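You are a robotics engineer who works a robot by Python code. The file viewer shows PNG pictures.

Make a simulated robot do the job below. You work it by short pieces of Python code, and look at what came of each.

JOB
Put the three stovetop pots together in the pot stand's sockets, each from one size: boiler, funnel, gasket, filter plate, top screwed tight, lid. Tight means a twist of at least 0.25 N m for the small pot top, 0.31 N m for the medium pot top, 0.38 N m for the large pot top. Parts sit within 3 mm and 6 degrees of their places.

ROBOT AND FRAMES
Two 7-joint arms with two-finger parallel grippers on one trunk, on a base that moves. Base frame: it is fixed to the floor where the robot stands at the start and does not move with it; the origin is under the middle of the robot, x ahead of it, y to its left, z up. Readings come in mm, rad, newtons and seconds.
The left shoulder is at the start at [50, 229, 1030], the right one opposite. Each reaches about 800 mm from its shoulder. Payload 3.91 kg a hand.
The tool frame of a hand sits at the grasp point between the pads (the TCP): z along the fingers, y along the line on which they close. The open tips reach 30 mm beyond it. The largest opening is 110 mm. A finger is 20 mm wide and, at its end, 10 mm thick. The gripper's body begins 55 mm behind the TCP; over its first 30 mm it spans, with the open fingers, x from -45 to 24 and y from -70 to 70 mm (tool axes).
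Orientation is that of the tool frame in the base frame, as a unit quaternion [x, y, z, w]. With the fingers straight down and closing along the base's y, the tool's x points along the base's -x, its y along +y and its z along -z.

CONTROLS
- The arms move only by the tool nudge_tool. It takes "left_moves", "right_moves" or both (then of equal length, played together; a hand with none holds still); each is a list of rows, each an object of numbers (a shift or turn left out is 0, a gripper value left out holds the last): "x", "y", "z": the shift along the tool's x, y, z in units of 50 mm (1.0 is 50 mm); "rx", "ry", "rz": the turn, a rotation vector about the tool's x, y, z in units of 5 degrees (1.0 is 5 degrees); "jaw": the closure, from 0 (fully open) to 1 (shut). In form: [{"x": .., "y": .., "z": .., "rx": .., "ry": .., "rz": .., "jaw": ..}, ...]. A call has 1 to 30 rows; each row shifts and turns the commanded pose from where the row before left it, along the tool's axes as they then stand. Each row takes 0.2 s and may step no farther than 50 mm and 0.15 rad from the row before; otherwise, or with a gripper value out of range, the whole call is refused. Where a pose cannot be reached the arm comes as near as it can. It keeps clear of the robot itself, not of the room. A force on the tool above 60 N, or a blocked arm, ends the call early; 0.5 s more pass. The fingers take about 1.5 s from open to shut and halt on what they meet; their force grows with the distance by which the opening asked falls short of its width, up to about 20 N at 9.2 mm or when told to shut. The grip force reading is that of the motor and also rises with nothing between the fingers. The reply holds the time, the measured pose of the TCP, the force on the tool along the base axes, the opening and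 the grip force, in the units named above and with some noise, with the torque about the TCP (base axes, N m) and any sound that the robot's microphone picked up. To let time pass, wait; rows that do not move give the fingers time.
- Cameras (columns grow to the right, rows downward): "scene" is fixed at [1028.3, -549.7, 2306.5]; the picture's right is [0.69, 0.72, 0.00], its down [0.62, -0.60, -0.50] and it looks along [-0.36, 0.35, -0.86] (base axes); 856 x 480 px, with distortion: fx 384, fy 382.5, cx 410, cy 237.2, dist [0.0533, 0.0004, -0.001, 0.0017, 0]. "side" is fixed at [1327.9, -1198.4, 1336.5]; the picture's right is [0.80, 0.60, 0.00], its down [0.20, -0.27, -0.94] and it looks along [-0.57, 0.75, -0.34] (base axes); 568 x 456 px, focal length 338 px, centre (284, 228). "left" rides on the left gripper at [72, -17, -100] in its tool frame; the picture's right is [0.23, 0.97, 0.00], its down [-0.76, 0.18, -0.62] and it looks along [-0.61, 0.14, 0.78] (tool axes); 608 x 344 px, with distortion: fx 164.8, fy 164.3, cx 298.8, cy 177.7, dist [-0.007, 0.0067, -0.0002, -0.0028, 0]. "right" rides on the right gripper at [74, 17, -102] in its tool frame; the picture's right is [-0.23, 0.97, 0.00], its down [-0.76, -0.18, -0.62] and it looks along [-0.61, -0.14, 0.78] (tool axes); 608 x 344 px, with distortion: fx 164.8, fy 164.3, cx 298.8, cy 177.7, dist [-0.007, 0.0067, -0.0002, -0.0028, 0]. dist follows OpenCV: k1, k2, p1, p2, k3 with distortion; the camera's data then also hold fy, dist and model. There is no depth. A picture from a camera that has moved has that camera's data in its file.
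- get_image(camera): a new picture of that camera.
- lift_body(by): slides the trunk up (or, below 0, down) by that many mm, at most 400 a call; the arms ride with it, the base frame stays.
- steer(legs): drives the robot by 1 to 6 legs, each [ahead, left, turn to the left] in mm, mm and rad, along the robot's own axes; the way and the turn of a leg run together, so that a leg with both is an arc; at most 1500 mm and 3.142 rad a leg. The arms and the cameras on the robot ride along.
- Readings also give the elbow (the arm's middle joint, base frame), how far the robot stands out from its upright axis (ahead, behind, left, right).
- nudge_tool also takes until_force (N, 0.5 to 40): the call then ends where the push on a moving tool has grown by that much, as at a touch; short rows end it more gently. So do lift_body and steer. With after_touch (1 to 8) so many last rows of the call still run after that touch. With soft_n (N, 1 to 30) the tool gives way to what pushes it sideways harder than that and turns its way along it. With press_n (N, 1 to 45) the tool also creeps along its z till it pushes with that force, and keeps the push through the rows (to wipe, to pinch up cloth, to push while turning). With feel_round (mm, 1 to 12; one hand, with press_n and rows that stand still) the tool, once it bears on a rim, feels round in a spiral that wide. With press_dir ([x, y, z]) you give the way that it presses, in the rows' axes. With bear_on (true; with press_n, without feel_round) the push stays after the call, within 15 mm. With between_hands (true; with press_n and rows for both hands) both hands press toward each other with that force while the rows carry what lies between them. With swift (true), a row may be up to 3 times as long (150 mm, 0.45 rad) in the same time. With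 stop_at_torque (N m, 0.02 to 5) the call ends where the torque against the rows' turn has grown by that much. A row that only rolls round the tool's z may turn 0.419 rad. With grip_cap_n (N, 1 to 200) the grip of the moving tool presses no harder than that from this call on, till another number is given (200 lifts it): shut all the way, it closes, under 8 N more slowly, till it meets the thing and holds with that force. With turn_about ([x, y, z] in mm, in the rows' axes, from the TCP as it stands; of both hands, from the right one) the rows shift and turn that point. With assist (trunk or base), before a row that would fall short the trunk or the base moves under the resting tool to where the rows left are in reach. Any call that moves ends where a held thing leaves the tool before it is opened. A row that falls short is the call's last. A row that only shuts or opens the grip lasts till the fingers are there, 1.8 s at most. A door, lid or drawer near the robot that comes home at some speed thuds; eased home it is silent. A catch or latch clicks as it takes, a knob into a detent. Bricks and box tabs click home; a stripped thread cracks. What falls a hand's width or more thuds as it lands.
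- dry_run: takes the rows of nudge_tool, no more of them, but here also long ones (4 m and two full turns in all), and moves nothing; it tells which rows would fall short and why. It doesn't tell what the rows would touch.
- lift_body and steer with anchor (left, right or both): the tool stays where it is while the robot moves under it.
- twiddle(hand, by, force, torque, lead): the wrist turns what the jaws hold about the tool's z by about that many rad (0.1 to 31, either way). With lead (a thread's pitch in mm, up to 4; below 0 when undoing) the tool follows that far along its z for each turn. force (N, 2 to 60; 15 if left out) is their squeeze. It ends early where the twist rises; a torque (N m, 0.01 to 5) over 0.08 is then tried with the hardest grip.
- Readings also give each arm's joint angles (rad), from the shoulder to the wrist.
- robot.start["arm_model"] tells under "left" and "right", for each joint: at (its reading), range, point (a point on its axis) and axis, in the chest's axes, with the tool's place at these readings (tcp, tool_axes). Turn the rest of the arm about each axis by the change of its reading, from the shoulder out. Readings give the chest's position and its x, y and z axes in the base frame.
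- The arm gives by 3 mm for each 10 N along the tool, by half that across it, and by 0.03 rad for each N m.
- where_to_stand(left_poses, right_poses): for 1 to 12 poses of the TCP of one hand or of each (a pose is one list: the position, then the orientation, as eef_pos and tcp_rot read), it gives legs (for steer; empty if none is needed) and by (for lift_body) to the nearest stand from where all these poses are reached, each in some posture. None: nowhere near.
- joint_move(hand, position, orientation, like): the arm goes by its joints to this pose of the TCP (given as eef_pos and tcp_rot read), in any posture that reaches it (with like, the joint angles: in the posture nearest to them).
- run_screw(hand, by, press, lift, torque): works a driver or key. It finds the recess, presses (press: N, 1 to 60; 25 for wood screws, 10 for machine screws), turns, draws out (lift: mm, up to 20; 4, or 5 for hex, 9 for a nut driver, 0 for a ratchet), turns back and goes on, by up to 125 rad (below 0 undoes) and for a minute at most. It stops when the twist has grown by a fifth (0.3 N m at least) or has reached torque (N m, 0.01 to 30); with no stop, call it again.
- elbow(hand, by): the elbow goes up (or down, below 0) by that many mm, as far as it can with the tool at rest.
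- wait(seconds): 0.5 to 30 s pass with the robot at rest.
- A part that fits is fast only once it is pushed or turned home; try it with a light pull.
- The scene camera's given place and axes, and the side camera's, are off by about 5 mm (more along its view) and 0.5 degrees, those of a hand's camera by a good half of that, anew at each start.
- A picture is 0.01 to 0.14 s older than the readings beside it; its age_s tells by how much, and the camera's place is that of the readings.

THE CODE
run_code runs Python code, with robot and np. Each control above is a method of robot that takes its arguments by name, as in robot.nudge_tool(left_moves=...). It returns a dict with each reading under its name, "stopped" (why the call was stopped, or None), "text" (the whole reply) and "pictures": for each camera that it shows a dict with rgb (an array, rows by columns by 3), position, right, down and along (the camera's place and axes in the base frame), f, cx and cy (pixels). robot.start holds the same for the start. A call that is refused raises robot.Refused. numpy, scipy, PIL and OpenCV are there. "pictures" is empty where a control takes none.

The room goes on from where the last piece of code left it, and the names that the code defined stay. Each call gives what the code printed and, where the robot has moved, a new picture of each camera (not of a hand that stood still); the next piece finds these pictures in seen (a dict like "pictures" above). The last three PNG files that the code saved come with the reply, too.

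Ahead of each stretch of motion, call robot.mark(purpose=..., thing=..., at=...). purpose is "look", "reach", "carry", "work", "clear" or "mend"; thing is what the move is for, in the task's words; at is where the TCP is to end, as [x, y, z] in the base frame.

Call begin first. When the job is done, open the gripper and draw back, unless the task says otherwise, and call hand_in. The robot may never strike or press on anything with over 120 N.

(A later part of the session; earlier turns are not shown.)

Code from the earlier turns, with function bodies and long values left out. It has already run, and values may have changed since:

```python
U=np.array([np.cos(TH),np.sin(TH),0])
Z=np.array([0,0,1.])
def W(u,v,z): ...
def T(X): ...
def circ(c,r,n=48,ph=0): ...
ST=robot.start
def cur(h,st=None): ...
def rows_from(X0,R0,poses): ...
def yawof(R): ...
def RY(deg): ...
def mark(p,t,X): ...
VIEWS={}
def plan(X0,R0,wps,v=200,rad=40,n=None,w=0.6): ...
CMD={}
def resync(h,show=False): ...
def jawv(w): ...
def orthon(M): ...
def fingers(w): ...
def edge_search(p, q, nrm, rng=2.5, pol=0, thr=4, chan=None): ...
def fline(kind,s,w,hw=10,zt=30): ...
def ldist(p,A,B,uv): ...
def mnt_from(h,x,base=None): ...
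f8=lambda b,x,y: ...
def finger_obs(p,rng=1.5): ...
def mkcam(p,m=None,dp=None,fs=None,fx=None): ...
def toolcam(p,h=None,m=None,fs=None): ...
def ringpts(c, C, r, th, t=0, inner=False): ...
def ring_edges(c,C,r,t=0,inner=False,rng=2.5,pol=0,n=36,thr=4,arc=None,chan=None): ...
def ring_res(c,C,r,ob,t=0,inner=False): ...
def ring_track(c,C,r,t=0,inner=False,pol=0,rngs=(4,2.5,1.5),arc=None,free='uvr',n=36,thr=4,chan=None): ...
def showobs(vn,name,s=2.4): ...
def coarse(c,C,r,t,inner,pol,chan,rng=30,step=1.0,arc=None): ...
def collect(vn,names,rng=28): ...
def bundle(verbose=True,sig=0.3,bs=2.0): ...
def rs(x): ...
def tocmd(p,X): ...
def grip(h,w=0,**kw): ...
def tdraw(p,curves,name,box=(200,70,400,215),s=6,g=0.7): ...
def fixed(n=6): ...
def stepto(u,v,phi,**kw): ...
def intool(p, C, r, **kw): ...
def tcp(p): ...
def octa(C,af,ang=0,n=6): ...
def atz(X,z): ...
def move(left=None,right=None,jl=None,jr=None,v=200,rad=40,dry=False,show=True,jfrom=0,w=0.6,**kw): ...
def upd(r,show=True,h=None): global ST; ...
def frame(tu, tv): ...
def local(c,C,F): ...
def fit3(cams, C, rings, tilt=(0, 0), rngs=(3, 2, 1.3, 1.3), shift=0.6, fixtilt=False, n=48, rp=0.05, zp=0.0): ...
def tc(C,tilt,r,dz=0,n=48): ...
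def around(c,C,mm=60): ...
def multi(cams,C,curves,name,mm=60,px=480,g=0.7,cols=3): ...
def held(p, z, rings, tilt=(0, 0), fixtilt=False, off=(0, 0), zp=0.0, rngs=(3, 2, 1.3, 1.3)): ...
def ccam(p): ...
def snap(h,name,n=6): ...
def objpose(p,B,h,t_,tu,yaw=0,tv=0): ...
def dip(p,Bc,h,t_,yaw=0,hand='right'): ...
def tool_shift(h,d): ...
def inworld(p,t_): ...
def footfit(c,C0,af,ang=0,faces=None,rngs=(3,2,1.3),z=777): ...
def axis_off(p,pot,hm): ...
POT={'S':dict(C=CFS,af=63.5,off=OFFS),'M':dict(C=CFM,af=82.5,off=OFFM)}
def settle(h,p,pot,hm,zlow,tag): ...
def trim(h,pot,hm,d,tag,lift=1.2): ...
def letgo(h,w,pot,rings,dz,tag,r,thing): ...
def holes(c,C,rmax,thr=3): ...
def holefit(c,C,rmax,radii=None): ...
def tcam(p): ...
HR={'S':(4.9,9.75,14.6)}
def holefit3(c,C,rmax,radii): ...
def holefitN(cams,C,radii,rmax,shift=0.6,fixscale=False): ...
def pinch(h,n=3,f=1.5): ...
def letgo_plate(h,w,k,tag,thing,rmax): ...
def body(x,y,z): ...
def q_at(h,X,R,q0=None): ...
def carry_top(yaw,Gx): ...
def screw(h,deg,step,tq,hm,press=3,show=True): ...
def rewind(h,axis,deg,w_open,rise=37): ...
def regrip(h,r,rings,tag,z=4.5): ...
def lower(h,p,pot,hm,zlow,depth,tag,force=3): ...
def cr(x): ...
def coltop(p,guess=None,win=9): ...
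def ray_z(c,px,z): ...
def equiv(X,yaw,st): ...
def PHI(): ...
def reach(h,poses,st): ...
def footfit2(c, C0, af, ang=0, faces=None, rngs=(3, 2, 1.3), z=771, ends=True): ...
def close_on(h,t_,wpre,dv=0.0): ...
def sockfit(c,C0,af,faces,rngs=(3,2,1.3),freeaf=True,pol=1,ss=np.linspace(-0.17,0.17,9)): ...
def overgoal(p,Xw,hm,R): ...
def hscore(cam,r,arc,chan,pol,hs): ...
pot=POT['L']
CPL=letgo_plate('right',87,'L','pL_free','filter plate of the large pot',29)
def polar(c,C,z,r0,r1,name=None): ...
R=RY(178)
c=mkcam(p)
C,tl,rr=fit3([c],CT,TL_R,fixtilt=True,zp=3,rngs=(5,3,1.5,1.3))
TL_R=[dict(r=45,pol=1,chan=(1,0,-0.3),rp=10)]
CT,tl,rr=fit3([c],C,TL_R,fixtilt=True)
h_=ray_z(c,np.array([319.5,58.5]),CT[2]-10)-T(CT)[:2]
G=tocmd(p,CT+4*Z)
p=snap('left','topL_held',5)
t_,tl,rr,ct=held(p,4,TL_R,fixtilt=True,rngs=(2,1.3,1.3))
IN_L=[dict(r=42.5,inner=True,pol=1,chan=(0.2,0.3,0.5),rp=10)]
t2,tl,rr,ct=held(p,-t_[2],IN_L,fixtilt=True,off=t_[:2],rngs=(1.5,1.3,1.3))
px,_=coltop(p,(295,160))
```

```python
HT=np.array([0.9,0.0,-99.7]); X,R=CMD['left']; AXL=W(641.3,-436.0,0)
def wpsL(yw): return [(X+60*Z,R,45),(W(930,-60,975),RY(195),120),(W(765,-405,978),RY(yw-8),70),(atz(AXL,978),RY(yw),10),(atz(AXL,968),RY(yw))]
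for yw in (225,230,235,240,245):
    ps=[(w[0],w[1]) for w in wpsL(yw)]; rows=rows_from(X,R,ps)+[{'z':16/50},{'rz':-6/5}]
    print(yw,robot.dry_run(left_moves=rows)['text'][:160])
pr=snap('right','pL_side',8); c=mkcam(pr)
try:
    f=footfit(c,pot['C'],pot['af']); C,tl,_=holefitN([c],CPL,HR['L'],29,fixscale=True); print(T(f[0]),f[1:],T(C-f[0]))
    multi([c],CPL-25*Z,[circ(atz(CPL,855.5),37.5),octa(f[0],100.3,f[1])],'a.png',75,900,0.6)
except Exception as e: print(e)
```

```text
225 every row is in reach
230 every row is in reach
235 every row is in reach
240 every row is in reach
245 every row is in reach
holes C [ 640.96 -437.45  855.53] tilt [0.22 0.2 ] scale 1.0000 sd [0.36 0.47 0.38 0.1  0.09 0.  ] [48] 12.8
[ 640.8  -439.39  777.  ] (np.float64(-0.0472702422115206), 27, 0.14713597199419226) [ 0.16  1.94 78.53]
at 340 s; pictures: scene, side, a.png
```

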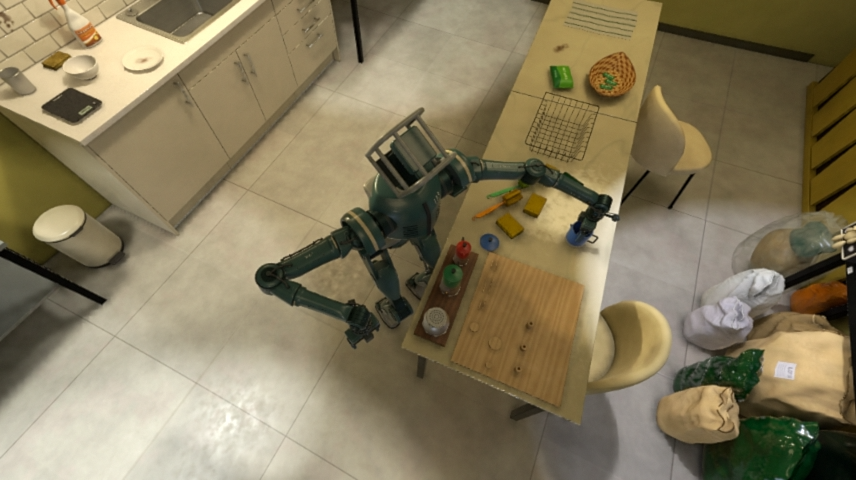

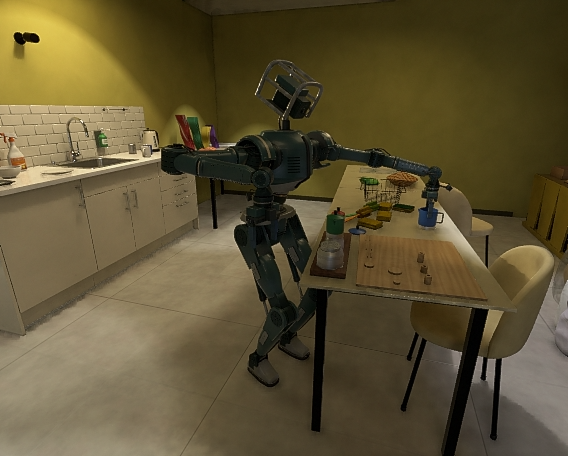

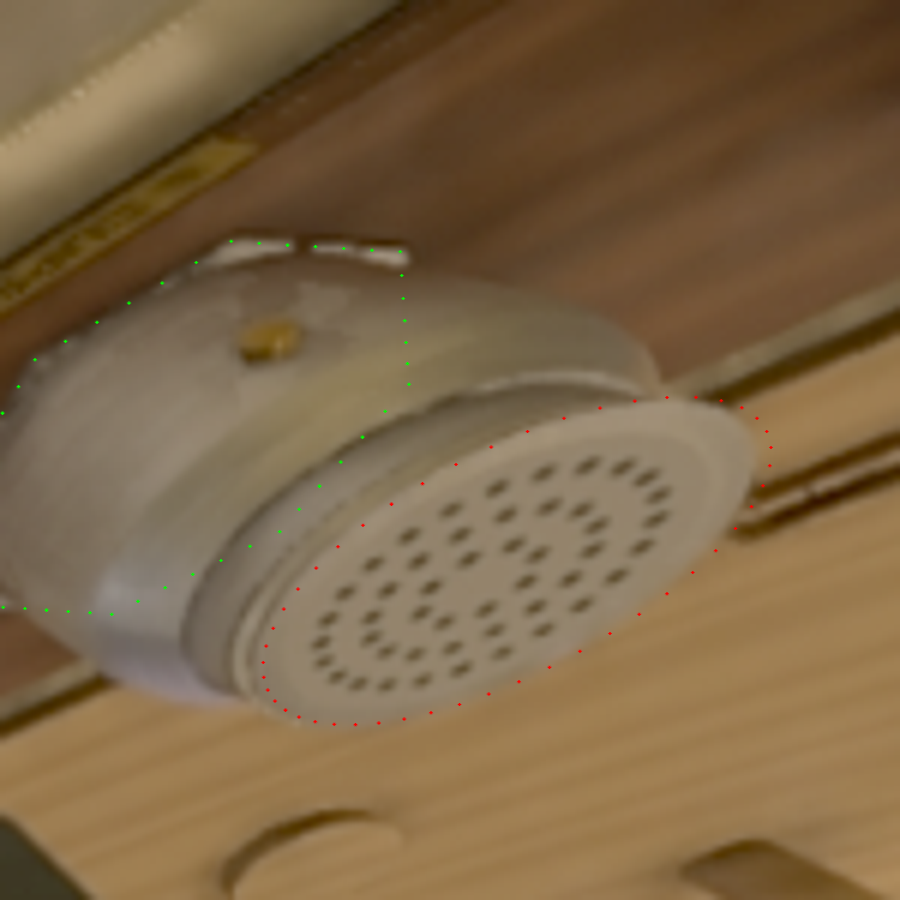

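```python
mark('carry','top of the large pot',atz(AXL,950))
Rf=RY(229); AXL=W(641.2,-436.2,0)-(Rf*RY(0).inv()).apply(W(HT[0],HT[1],0))
move(left=wpsL(229),v=230)
p=snap('left','topL_over',6); c=mkcam(p)
t2,tl,rr,ct=held(p,4,IN_L,fixtilt=True,off=(1.3,0),rngs=(1.5,1.3,1.3)); px,_=coltop(p,(295,160)); print(px)
POT['L2']=dict(C=pot['C'].copy(),af=100.3,off=W(-0.35,0.25,78.5)); pot=POT['L2']
d,f=axis_off(p,pot,HT); f2=footfit2(c,pot['C'],100.3,z=777); print(T(d),T(f[0]),f[1:],T(f2[0]),f2[1:],'bottom',T(inworld(p,HT)))
pr=snap('right','topL_over_r',6)
multi([c,mkcam(pr)],CPL,[octa(f[0],100.3,f[1]),circ(inworld(p,HT),41)],'a.png',85,800,0.6)
```

```text
t=344.5 stop=None
 left uvz=[ 641.49 -435.77  968.8 ] yaw=-131.3 tilt=[-0.14  0.09] F=[-0.4   0.83 -3.5 ] M=[-0.01  0.03  0.  ] open=89.6 grip=20.0 q=[ 1.53 -0.13 -1.51  1.45 -1.62  1.63  2.92]
 stops so far: 1
  err left [-0.3  -0.25  0.8 ]
C [ 1.34  0.26 -4.12] tilt [-0. -0.] r [42.5] sd [0.38 0.71 0.86 0.01 0.01 0.1 ] [(0, 0, 11, 0.18)]
[296.81 159.52]
[  1.27   0.07 -13.11] [ 640.3  -434.93  777.  ] (np.float64(0.30757760604535284), 19, 0.19651637582088827) [ 640.72 -435.09  777.  ] (np.float64(0.8881393317280217), 21, 0.22422316398080783) bottom [ 638.68 -434.75  868.61]
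at 344 s; pictures: scene, left, side, a.png
```

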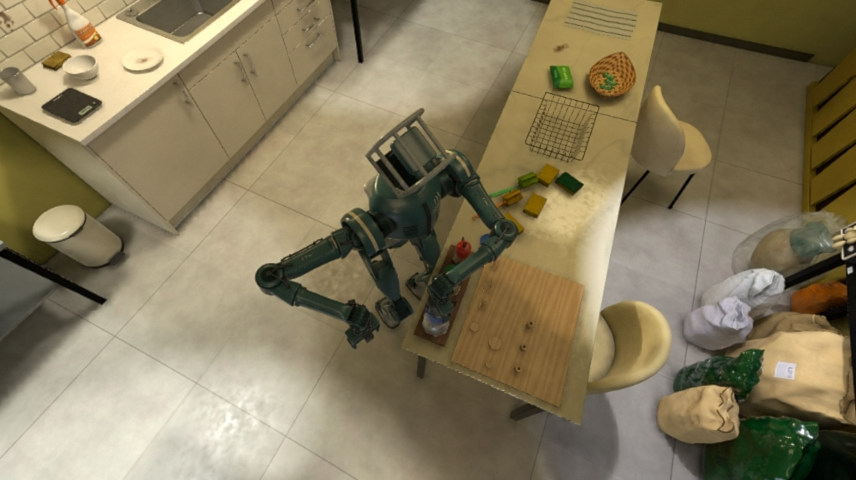

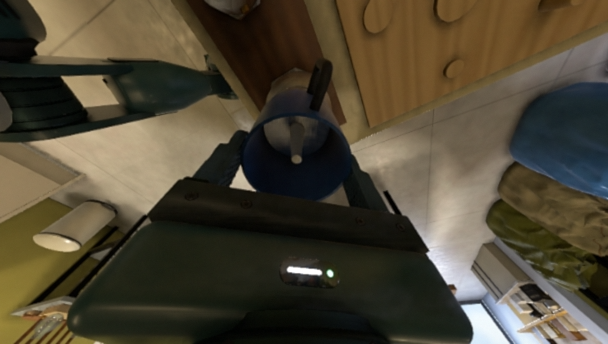

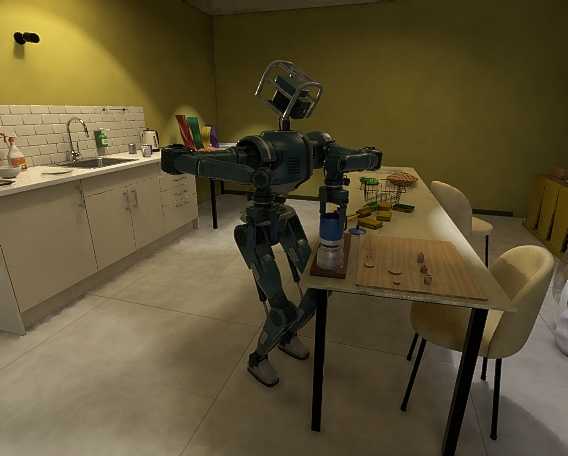

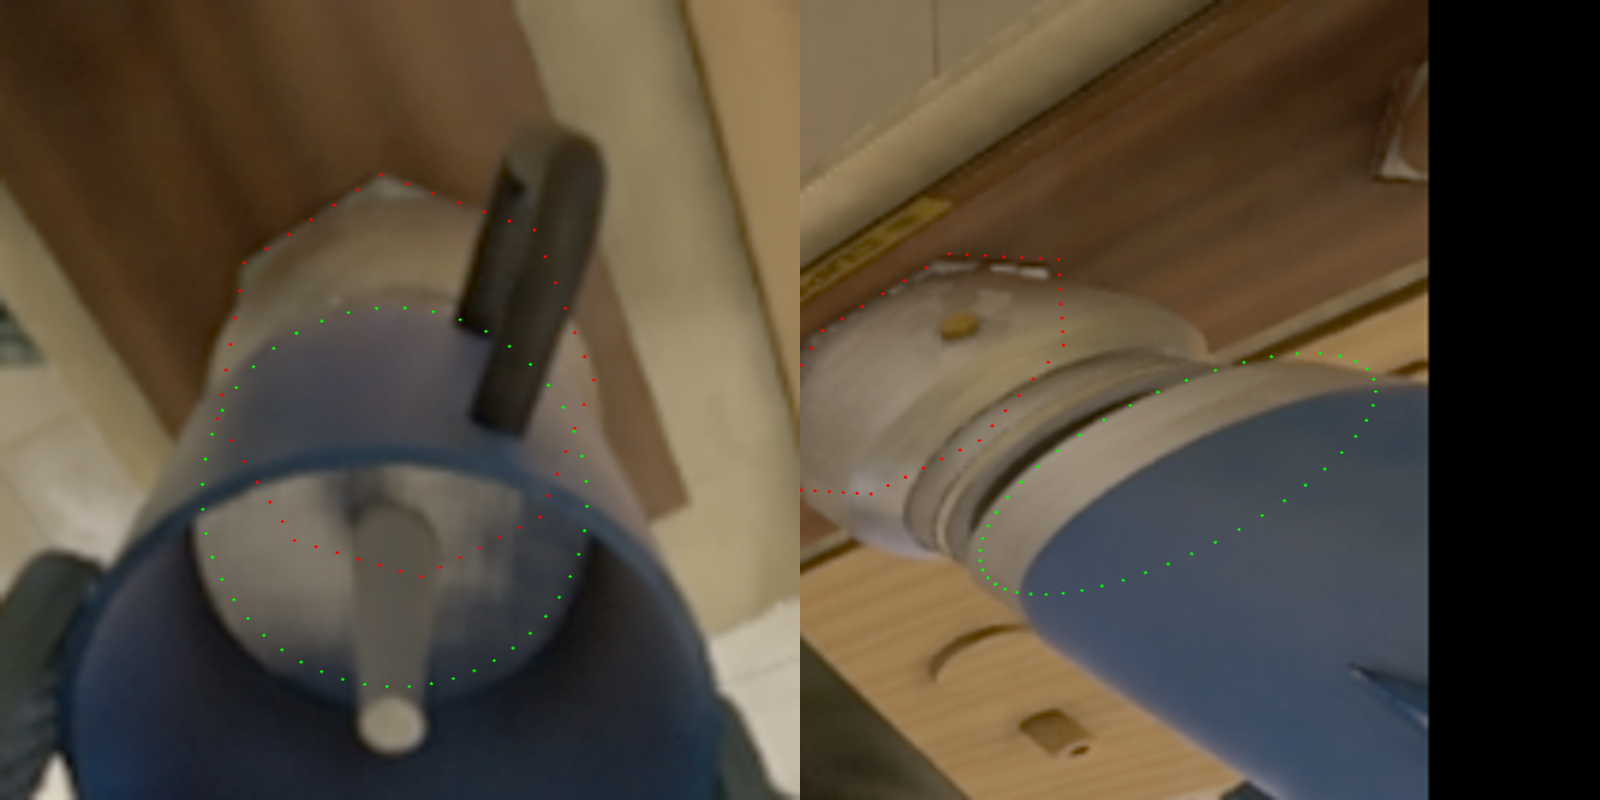

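```python
pot['C']=f[0].copy(); pot['off']=W(-0.15,0.15,78.5)
q=lower('left',p,pot,HT,958.3,14,'topL_low',force=3)
px,_=coltop(q,(295,160)); print(px,'bottom',T(inworld(q,HT)))
pr=snap('right','topL_low_r',6); c=mkcam(q)
multi([c,mkcam(pr)],CPL,[octa(f[0],100.3,f[1])],'a.png',85,800,0.6)
```

```text
off [  1.47  -0.03 -13.11] (np.float64(0.30797468975877096), 19, 0.19619541793383766)
off [-0.84  0.24 -3.66] (np.float64(-0.02188355974910905), 19, 0.20983229830292421)
t=347.2 stop=stopped in row 7 (left hand): the force on the tool changed by as much as was asked; the commanded pose now lies on the row's line, as far along as the tool got
 left uvz=[ 640.87 -436.7   949.6 ] yaw=-130.8 tilt=[0. 0.] F=[-0.64  0.28 -2.  ] M=[-0.07 -0.    0.01] open=89.6 grip=20.1 q=[ 1.5  -0.13 -1.54  1.45 -1.64  1.6   2.92]
 stops so far: 1
  cmd [ 642.58 -435.37  949.61]
off [0.9  1.54 6.33] (np.float64(0.3730528842867968), 19, 0.2823603637037033)
[296.84 159.56] bottom [ 639.92 -435.77  849.17]
at 347 s; pictures: scene, left, side, a.png
```

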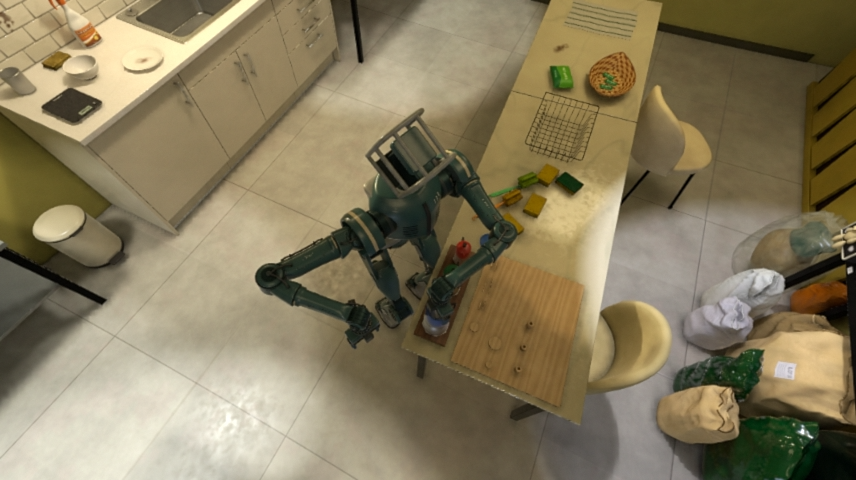

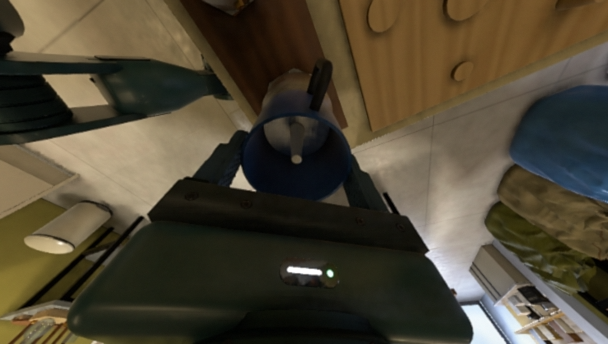

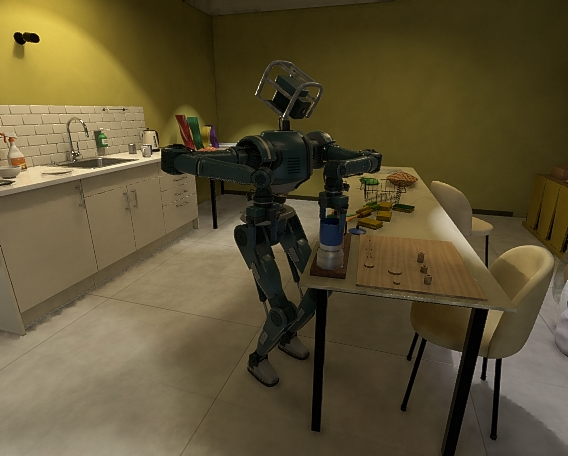

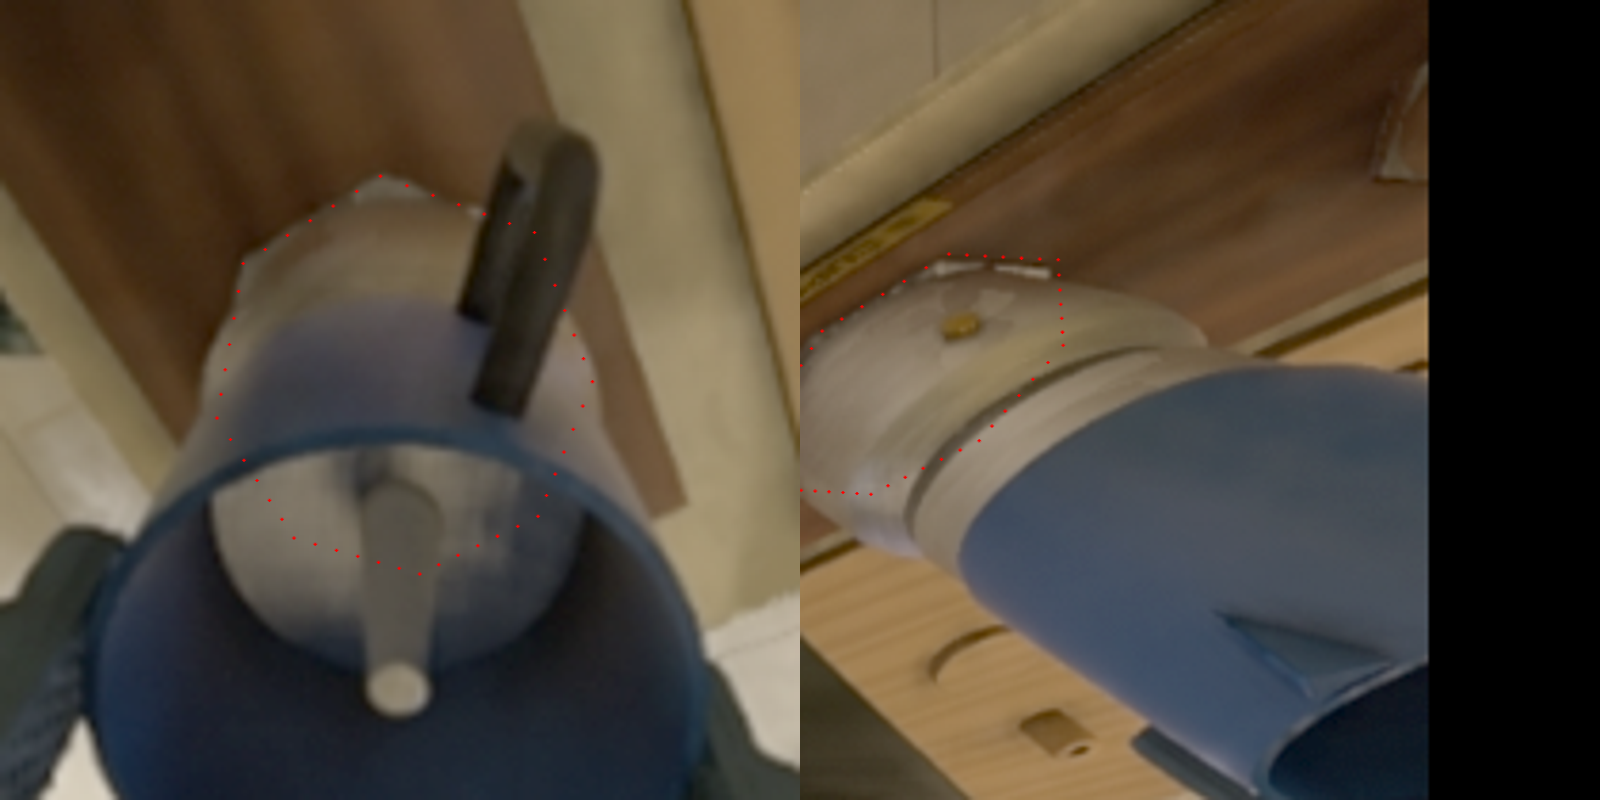

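```python
HR_=np.array([1.3,0.0,-4.0]); mark('work','top of the large pot',cur('left')[0]-6*Z)
d=robot.dry_run(left_moves=[{'rz':11/5}]*30); print(d['text'][:300]); assert 'every row' in d['text']
r=screw('left',330,11,0.16,HR_,press=3)
print('elbow',T(ST['left_elbow']))
q=snap('left','topL_s1',4); c=mkcam(q); f=footfit(c,pot['C'],pot['af']); print(T(f[0]),f[1:]); px,_=coltop(q,(295,160)); print(px)
pr=snap('right','topL_s1_r',6)
multi([c,mkcam(pr)],CPL,[octa(f[0],100.3,f[1])],'a.png',85,800,0.6)
```

```text
every row is in reach
t=353.6 stop=None
 left uvz=[ 639.59 -436.14  945.8 ] yaw=-101.1 tilt=[0.1  0.05] F=[ 0.24  0.55 -0.4 ] M=[0.01 0.08 0.06] open=89.6 grip=20.1 q=[ 1.56 -0.13 -1.61  1.45 -1.58  1.53 -2.84]
 stops so far: 1
  turned 330.3 (wrist -330.0), sank 3.8
elbow [ 764.14 -164.04 1146.  ]
[ 638.57 -434.8   777.  ] (np.float64(-2.7660733028294198), 20, 0.10013779521166583)
[296.68 159.53]
at 354 s; pictures: scene, left, side, a.png
```

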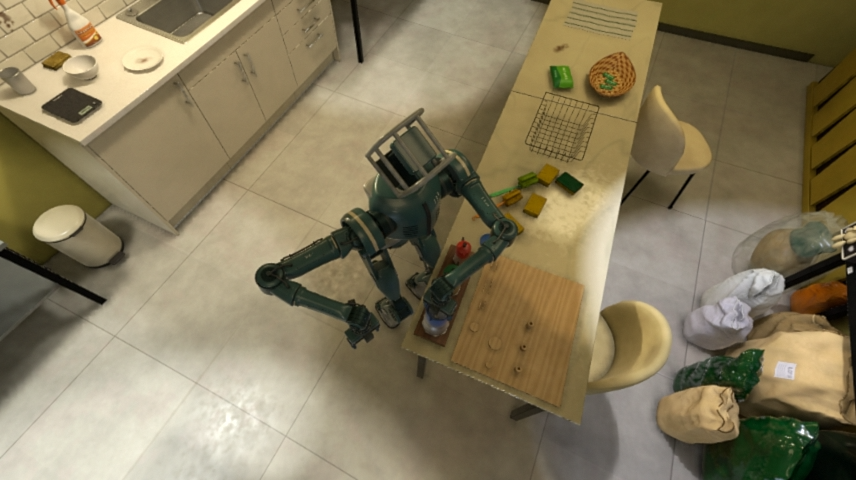

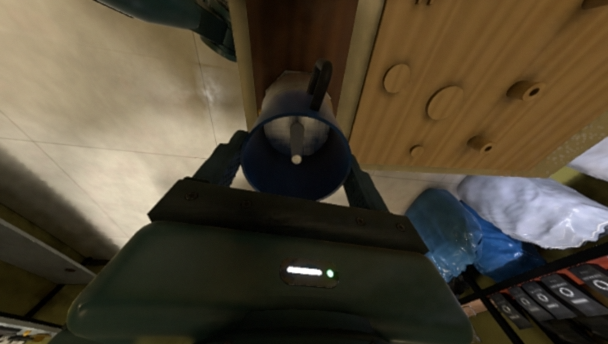

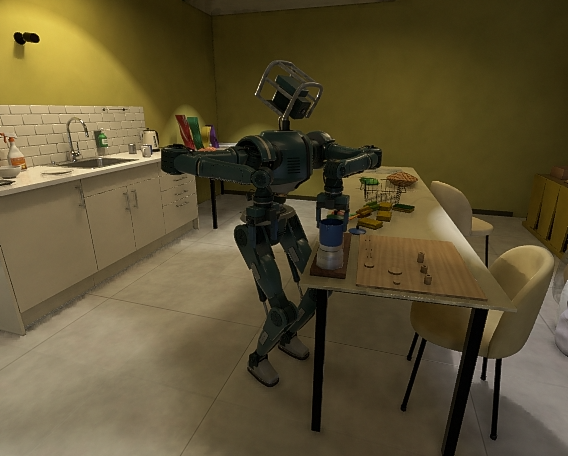

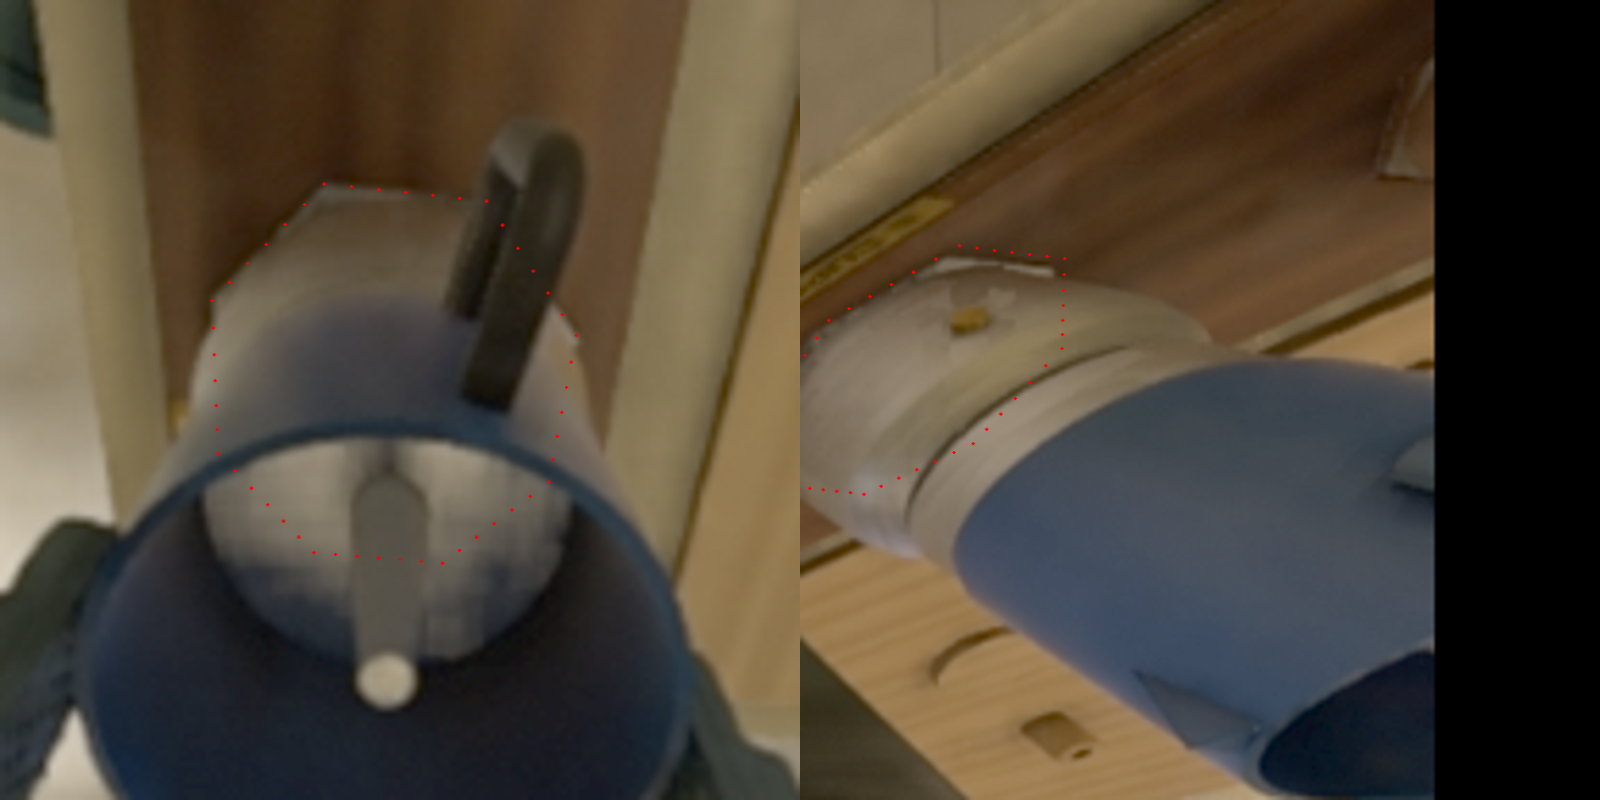

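```python
X,R=cur('left'); AX=X+(R*RY(0).inv()).apply(W(1.3,0,0))
rewind('left',AX,329,106)
q=snap('left','topL_r1',4); ct=tcam(q); px,_=coltop(q,(295,160)); o=ray_z(ct,px,-18.0); print(px,o)
t_,tl,rr,ct=held(q,4,IN_L,fixtilt=True,off=o,rngs=(1.5,1.3,1.3))
multi([ct],W(*t_)-10*Z,[circ(W(*t_),42.5)],'a.png',80,800,0.6)
```

```text
t=354.1 stop=None
 left uvz=[ 642.21 -436.63  945.5 ] yaw=-101.1 tilt=[0.1  0.05] F=[-0.15 -0.59  0.2 ] M=[-0.   -0.01  0.01] open=105.6 grip=0.0 q=[ 1.56 -0.13 -1.61  1.45 -1.58  1.53 -2.84]
 stops so far: 1
every row is in reach
t=358.9 stop=None
 left uvz=[ 640.8  -437.86  943.  ] yaw=-132.0 tilt=[0. 0.] F=[-0.51 -1.41 -0.6 ] M=[-0.01 -0.03 -0.02] open=105.6 grip=0.0 q=[ 1.68 -0.15 -1.74  1.44 -1.44  1.4   2.89]
 stops so far: 1
elbow [ 758.61 -164.46 1183.  ]
[295.83 159.12] [ 1.04 -0.51]
C [-0.55 -1.4  -1.16] tilt [ 0. -0.] r [42.5] sd [0.47 1.22 1.71 0.01 0.01 0.1 ] [(0, 0, 15, 0.12)]
at 359 s; pictures: scene, left, side, a.png
```

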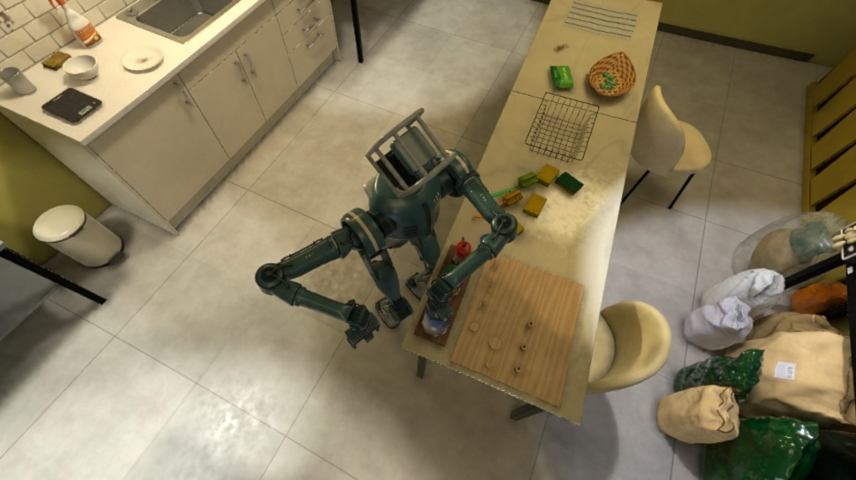

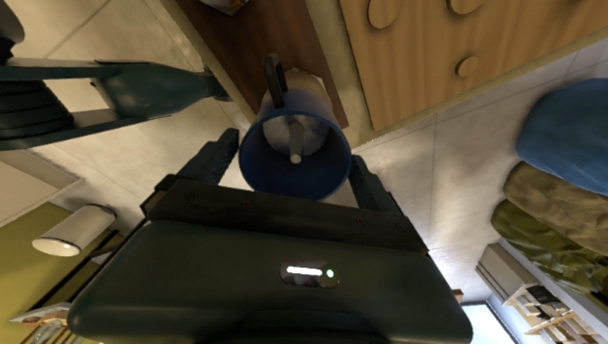

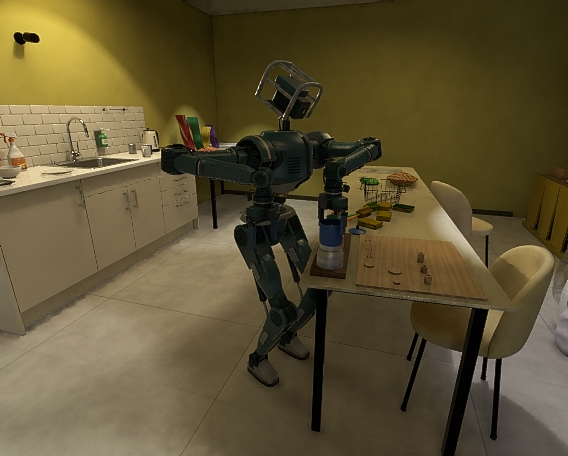

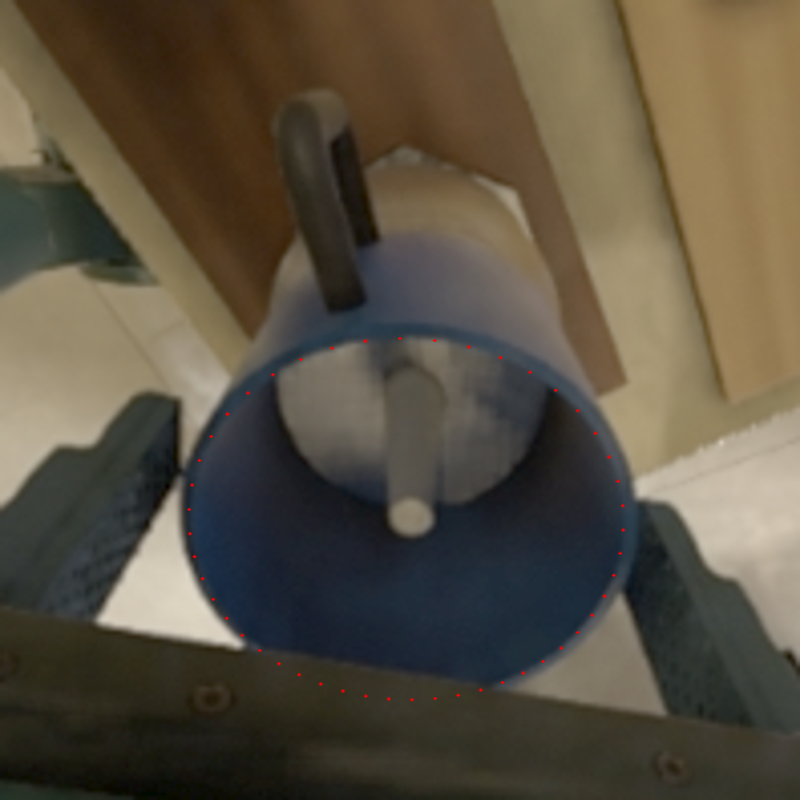

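```python
o=ray_z(ct,px,-15.8); print(o)
close_on('left',np.r_[o,0],98); CMD['left']=cur('left')
q=snap('left','topL_g2',4); px,_=coltop(q,(295,160)); o=ray_z(ct,px,-15.8); print(o); hm2=np.r_[o,0]
r=screw('left',250,11,0.16,hm2,press=3)
if not r['stopped']:
    room=np.degrees(ST['left_joint angles'][6]+2.92); print(room)
    r=screw('left',room,4.6,0.14,hm2,press=3)
q=snap('left','topL_s2',4); c=mkcam(q); f=footfit(c,pot['C'],pot['af'],ang=-3); print(T(f[0]),f[1:]); px,_=coltop(q,(295,160)); print(px)
```

```text
[-0.32 -0.78]
t=360.4 stop=None
 left uvz=[ 640.72 -438.05  942.7 ] yaw=-132.0 tilt=[0. 0.] F=[ 0.06 -0.35 -0.4 ] M=[ 0.    0.01 -0.01] open=89.1 grip=20.2 q=[ 1.68 -0.15 -1.74  1.44 -1.44  1.4   2.9 ]
 stops so far: 1
[-0.02  0.26]
t=365.5 stop=None
 left uvz=[ 640.89 -437.14  941.  ] yaw=-22.0 tilt=[-0.11  0.04] F=[2.54 1.07 2.8 ] M=[0.01 0.02 0.07] open=89.1 grip=20.4 q=[ 1.59 -0.14 -1.66  1.44 -1.53  1.48 -1.47]
 stops so far: 1
  turned 250.0 (wrist -250.0), sank 1.7
83.3080634120217
t=369.7 stop=None
 left uvz=[ 640.57 -436.13  941.  ] yaw=-104.9 tilt=[0. 0.] F=[0.3  0.19 3.2 ] M=[ 0.04 -0.01  0.04] open=89.1 grip=19.9 q=[ 1.58 -0.14 -1.65  1.44 -1.55  1.49 -2.91]
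 stops so far: 1
  turned 82.9 (wrist -82.7), sank 0.0
[ 639.83 -435.04  777.  ] (np.float64(0.21351981940019615), 20, 0.1256434659129304)
[296.94 159.87]
at 370 s; pictures: scene, left, side
```

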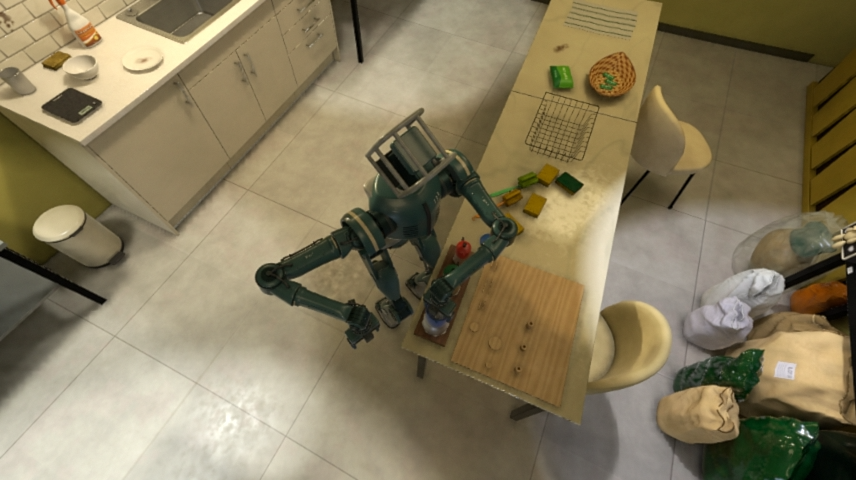

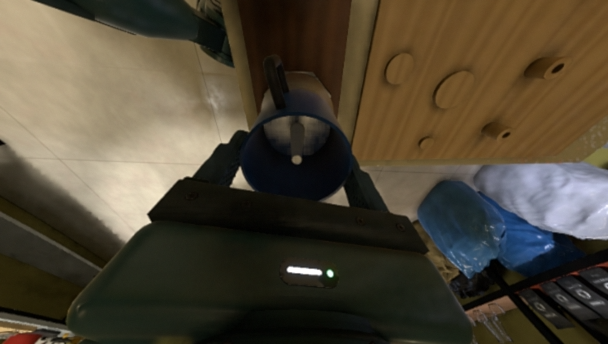

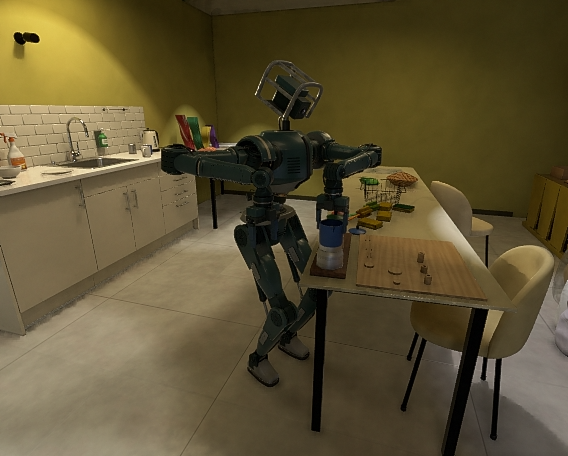

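```python
X,R=cur('left'); AX=X+(R*RY(0).inv()).apply(W(0.2,0,0))+1.5*Z
rewind('left',AX,180,106)
q=snap('left','topL_r2',4); ct=tcam(q); px,_=coltop(q,(295,160))
zr=-(tcp(q)[2]-(tcp(VIEWS['topL_s2'])[2]-1.5)); o=ray_z(ct,px,zr-14.2); print(px,zr,o)
t_,tl,rr,ct=held(q,-zr,IN_L,fixtilt=True,off=o,rngs=(1.5,1.3,1.3))
multi([ct],W(*t_)-10*Z,[circ(W(o[0],o[1],zr),42.5)],'a.png',80,800,0.6)
```

```text
t=370.2 stop=None
 left uvz=[ 640.78 -436.66  939.2 ] yaw=-105.0 tilt=[0. 0.] F=[ 0.26  0.1  -0.9 ] M=[ 0.   -0.02 -0.01] open=106.4 grip=0.2 q=[ 1.58 -0.14 -1.66  1.44 -1.55  1.49 -2.91]
 stops so far: 1
every row is in reach
t=373.7 stop=None
 left uvz=[ 639.08 -436.79  939.  ] yaw=75.0 tilt=[-0.05 -0.15] F=[-0.15 -0.59 -0.3 ] M=[-0.02  0.02  0.  ] open=106.4 grip=0.0 q=[ 1.65 -0.14 -1.72  1.45 -1.47  1.42  0.23]
 stops so far: 1
elbow [ 764.18 -165.7  1173.9 ]
[294.54 161.92] -0.20094091050043517 [ 1.91 -1.42]
C [ 2.11 -1.08 -0.8 ] tilt [-0. -0.] r [42.5] sd [0.27 0.16 0.42 0.01 0.01 0.1 ] [(0, 0, 20, 0.05)]
at 374 s; pictures: scene, left, side, a.png
```

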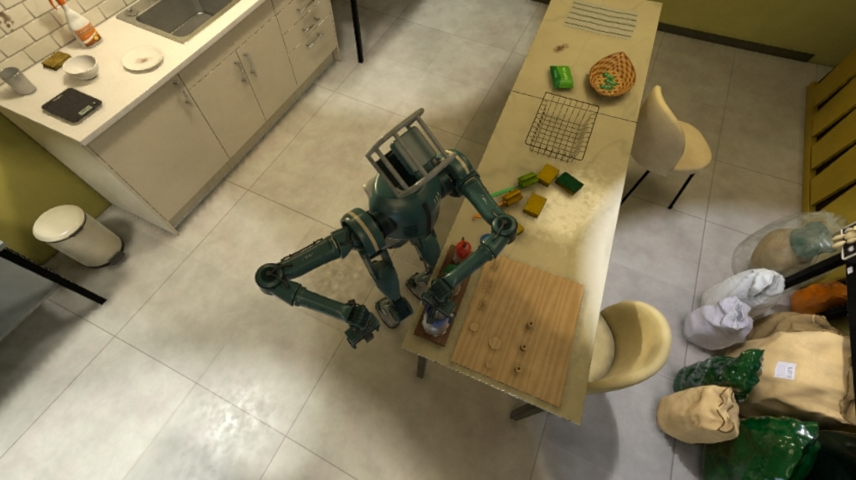

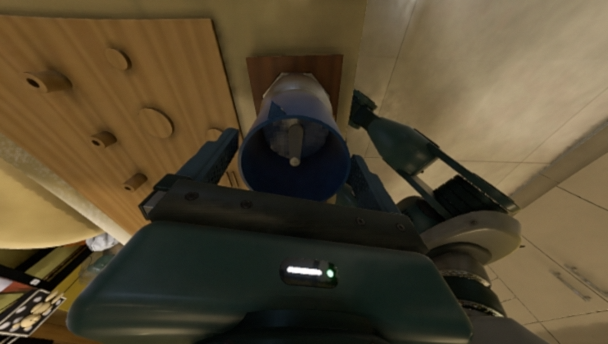

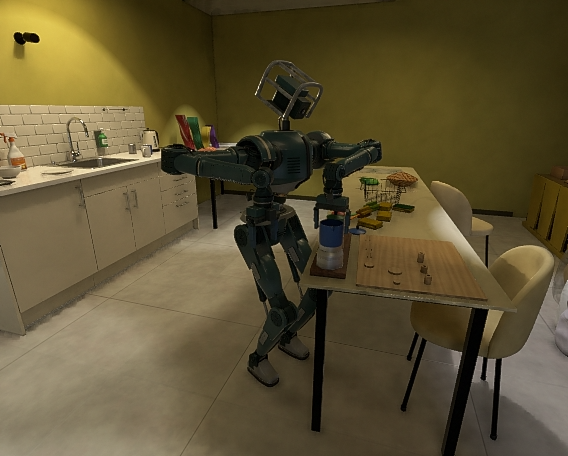

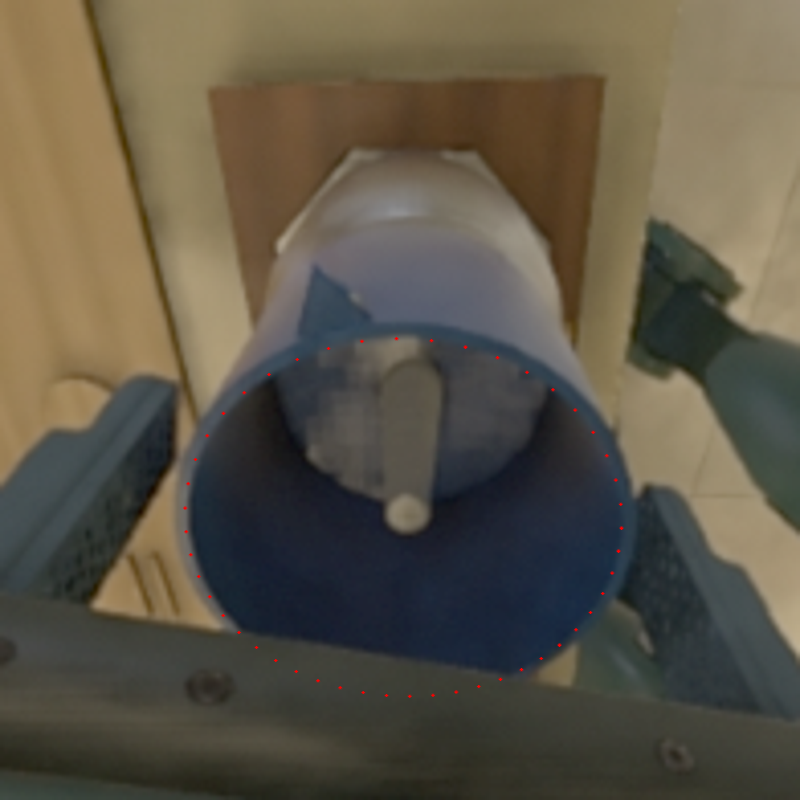

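```python
close_on('left',np.array([2.1,-1.25,0]),98); CMD['left']=cur('left')
q=snap('left','topL_g3',4); px,_=coltop(q,(295,160)); o=ray_z(ct,px,-14.8); print(o); hm3=np.r_[o,0]
r=screw('left',105,3.5,0.15,hm3,press=3)
q0=snap('left','topL_pretight',4); f=footfit(mkcam(q0),pot['C'],pot['af'],ang=-3); print(T(f[0]),f[1:])
```

```text
t=374.8 stop=None
 left uvz=[ 640.47 -435.87  939.2 ] yaw=75.0 tilt=[-0.05 -0.15] F=[-2.   -0.33  2.9 ] M=[ 0.01 -0.05 -0.01] open=89.3 grip=20.3 q=[ 1.65 -0.14 -1.72  1.45 -1.47  1.42  0.23]
 stops so far: 1
[1.4  0.04]
t=379.4 stop=stopped in row 18 (left hand): the torque grew by the amount asked; the commanded pose is now the measured one
 left uvz=[ 640.67 -435.41  938.8 ] yaw=15.6 tilt=[-0.02 -0.23] F=[ 0.37 -1.15 -0.3 ] M=[ 0.07 -0.02 -0.05] open=89.3 grip=20.0 q=[ 1.63 -0.13 -1.7   1.45 -1.5   1.44 -0.8 ]
 stops so far: 1
  turned 59.4 (wrist -59.1), sank 0.4
[ 641.64 -437.2   777.  ] (np.float64(0.9461439299543494), 26, 0.13111542256368702)
at 379 s; pictures: scene, left, side
```

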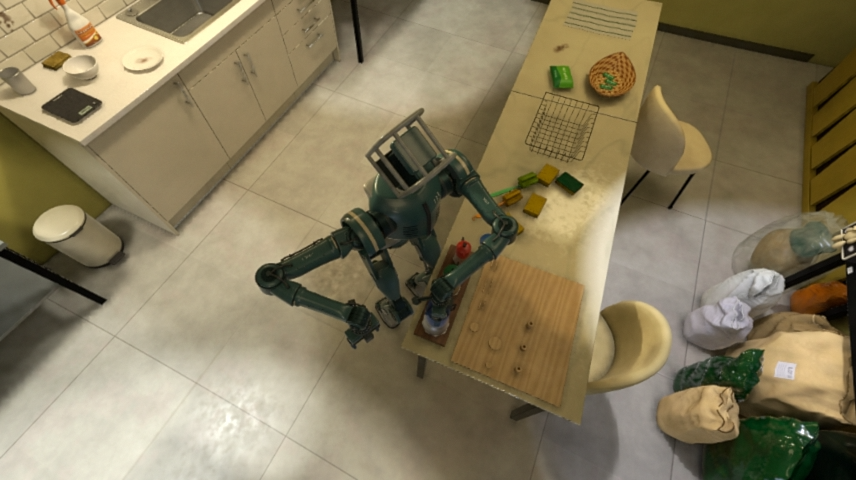

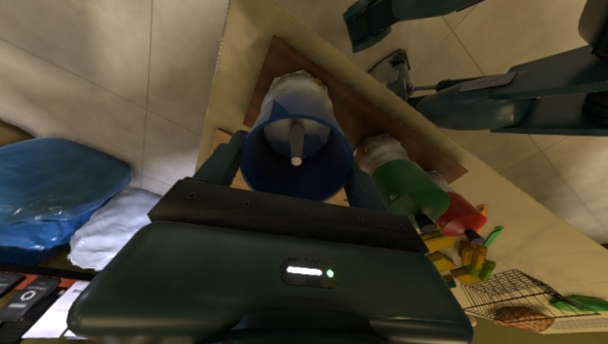

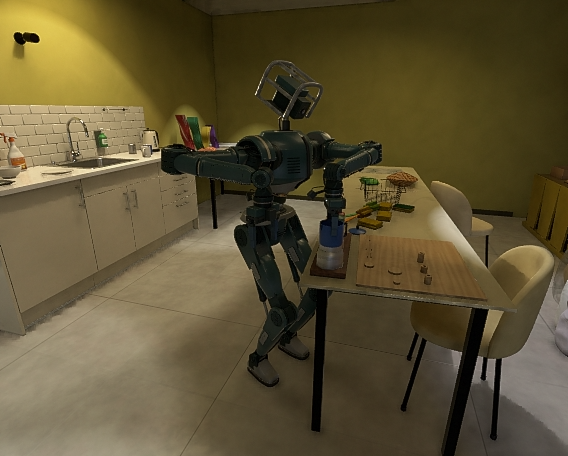

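```python
r=screw('left',24,0.8,0.58,hm3,press=3)
q=snap('left','topL_tight',4)
for v_ in (q0,q):
    c=mkcam(v_); f=footfit(c,pot['C'],pot['af'],ang=-3); print(T(f[0]),f[1:],'top-boiler',yawof(v_['R'])-f[1])
multi([mkcam(q0),c],CPL+30*Z,[octa(f[0],pot['af'],f[1]-3)],'a.png',95,650,0.6)
```

```text
t=384.7 stop=stopped in row 15 (left hand): the torque grew by the amount asked; the commanded pose is now the measured one
 left uvz=[ 641.41 -435.95  939.4 ] yaw=6.9 tilt=[-0.11  0.02] F=[1.51 0.21 0.4 ] M=[ 0.02  0.01 -0.05] open=89.2 grip=19.3 q=[ 1.62 -0.13 -1.7   1.45 -1.5   1.44 -0.96]
 stops so far: 1
  turned 8.7 (wrist -9.0), sank -0.6
[ 641.64 -437.2   777.  ] (np.float64(0.9461439299543494), 26, 0.13111542256368702) top-boiler 14.607162435376846
[ 641.3  -436.69  777.  ] (np.float64(0.9565781558962755), 22, 0.1232010083537928) top-boiler 5.933591579510582
at 385 s; pictures: scene, left, side, a.png
```

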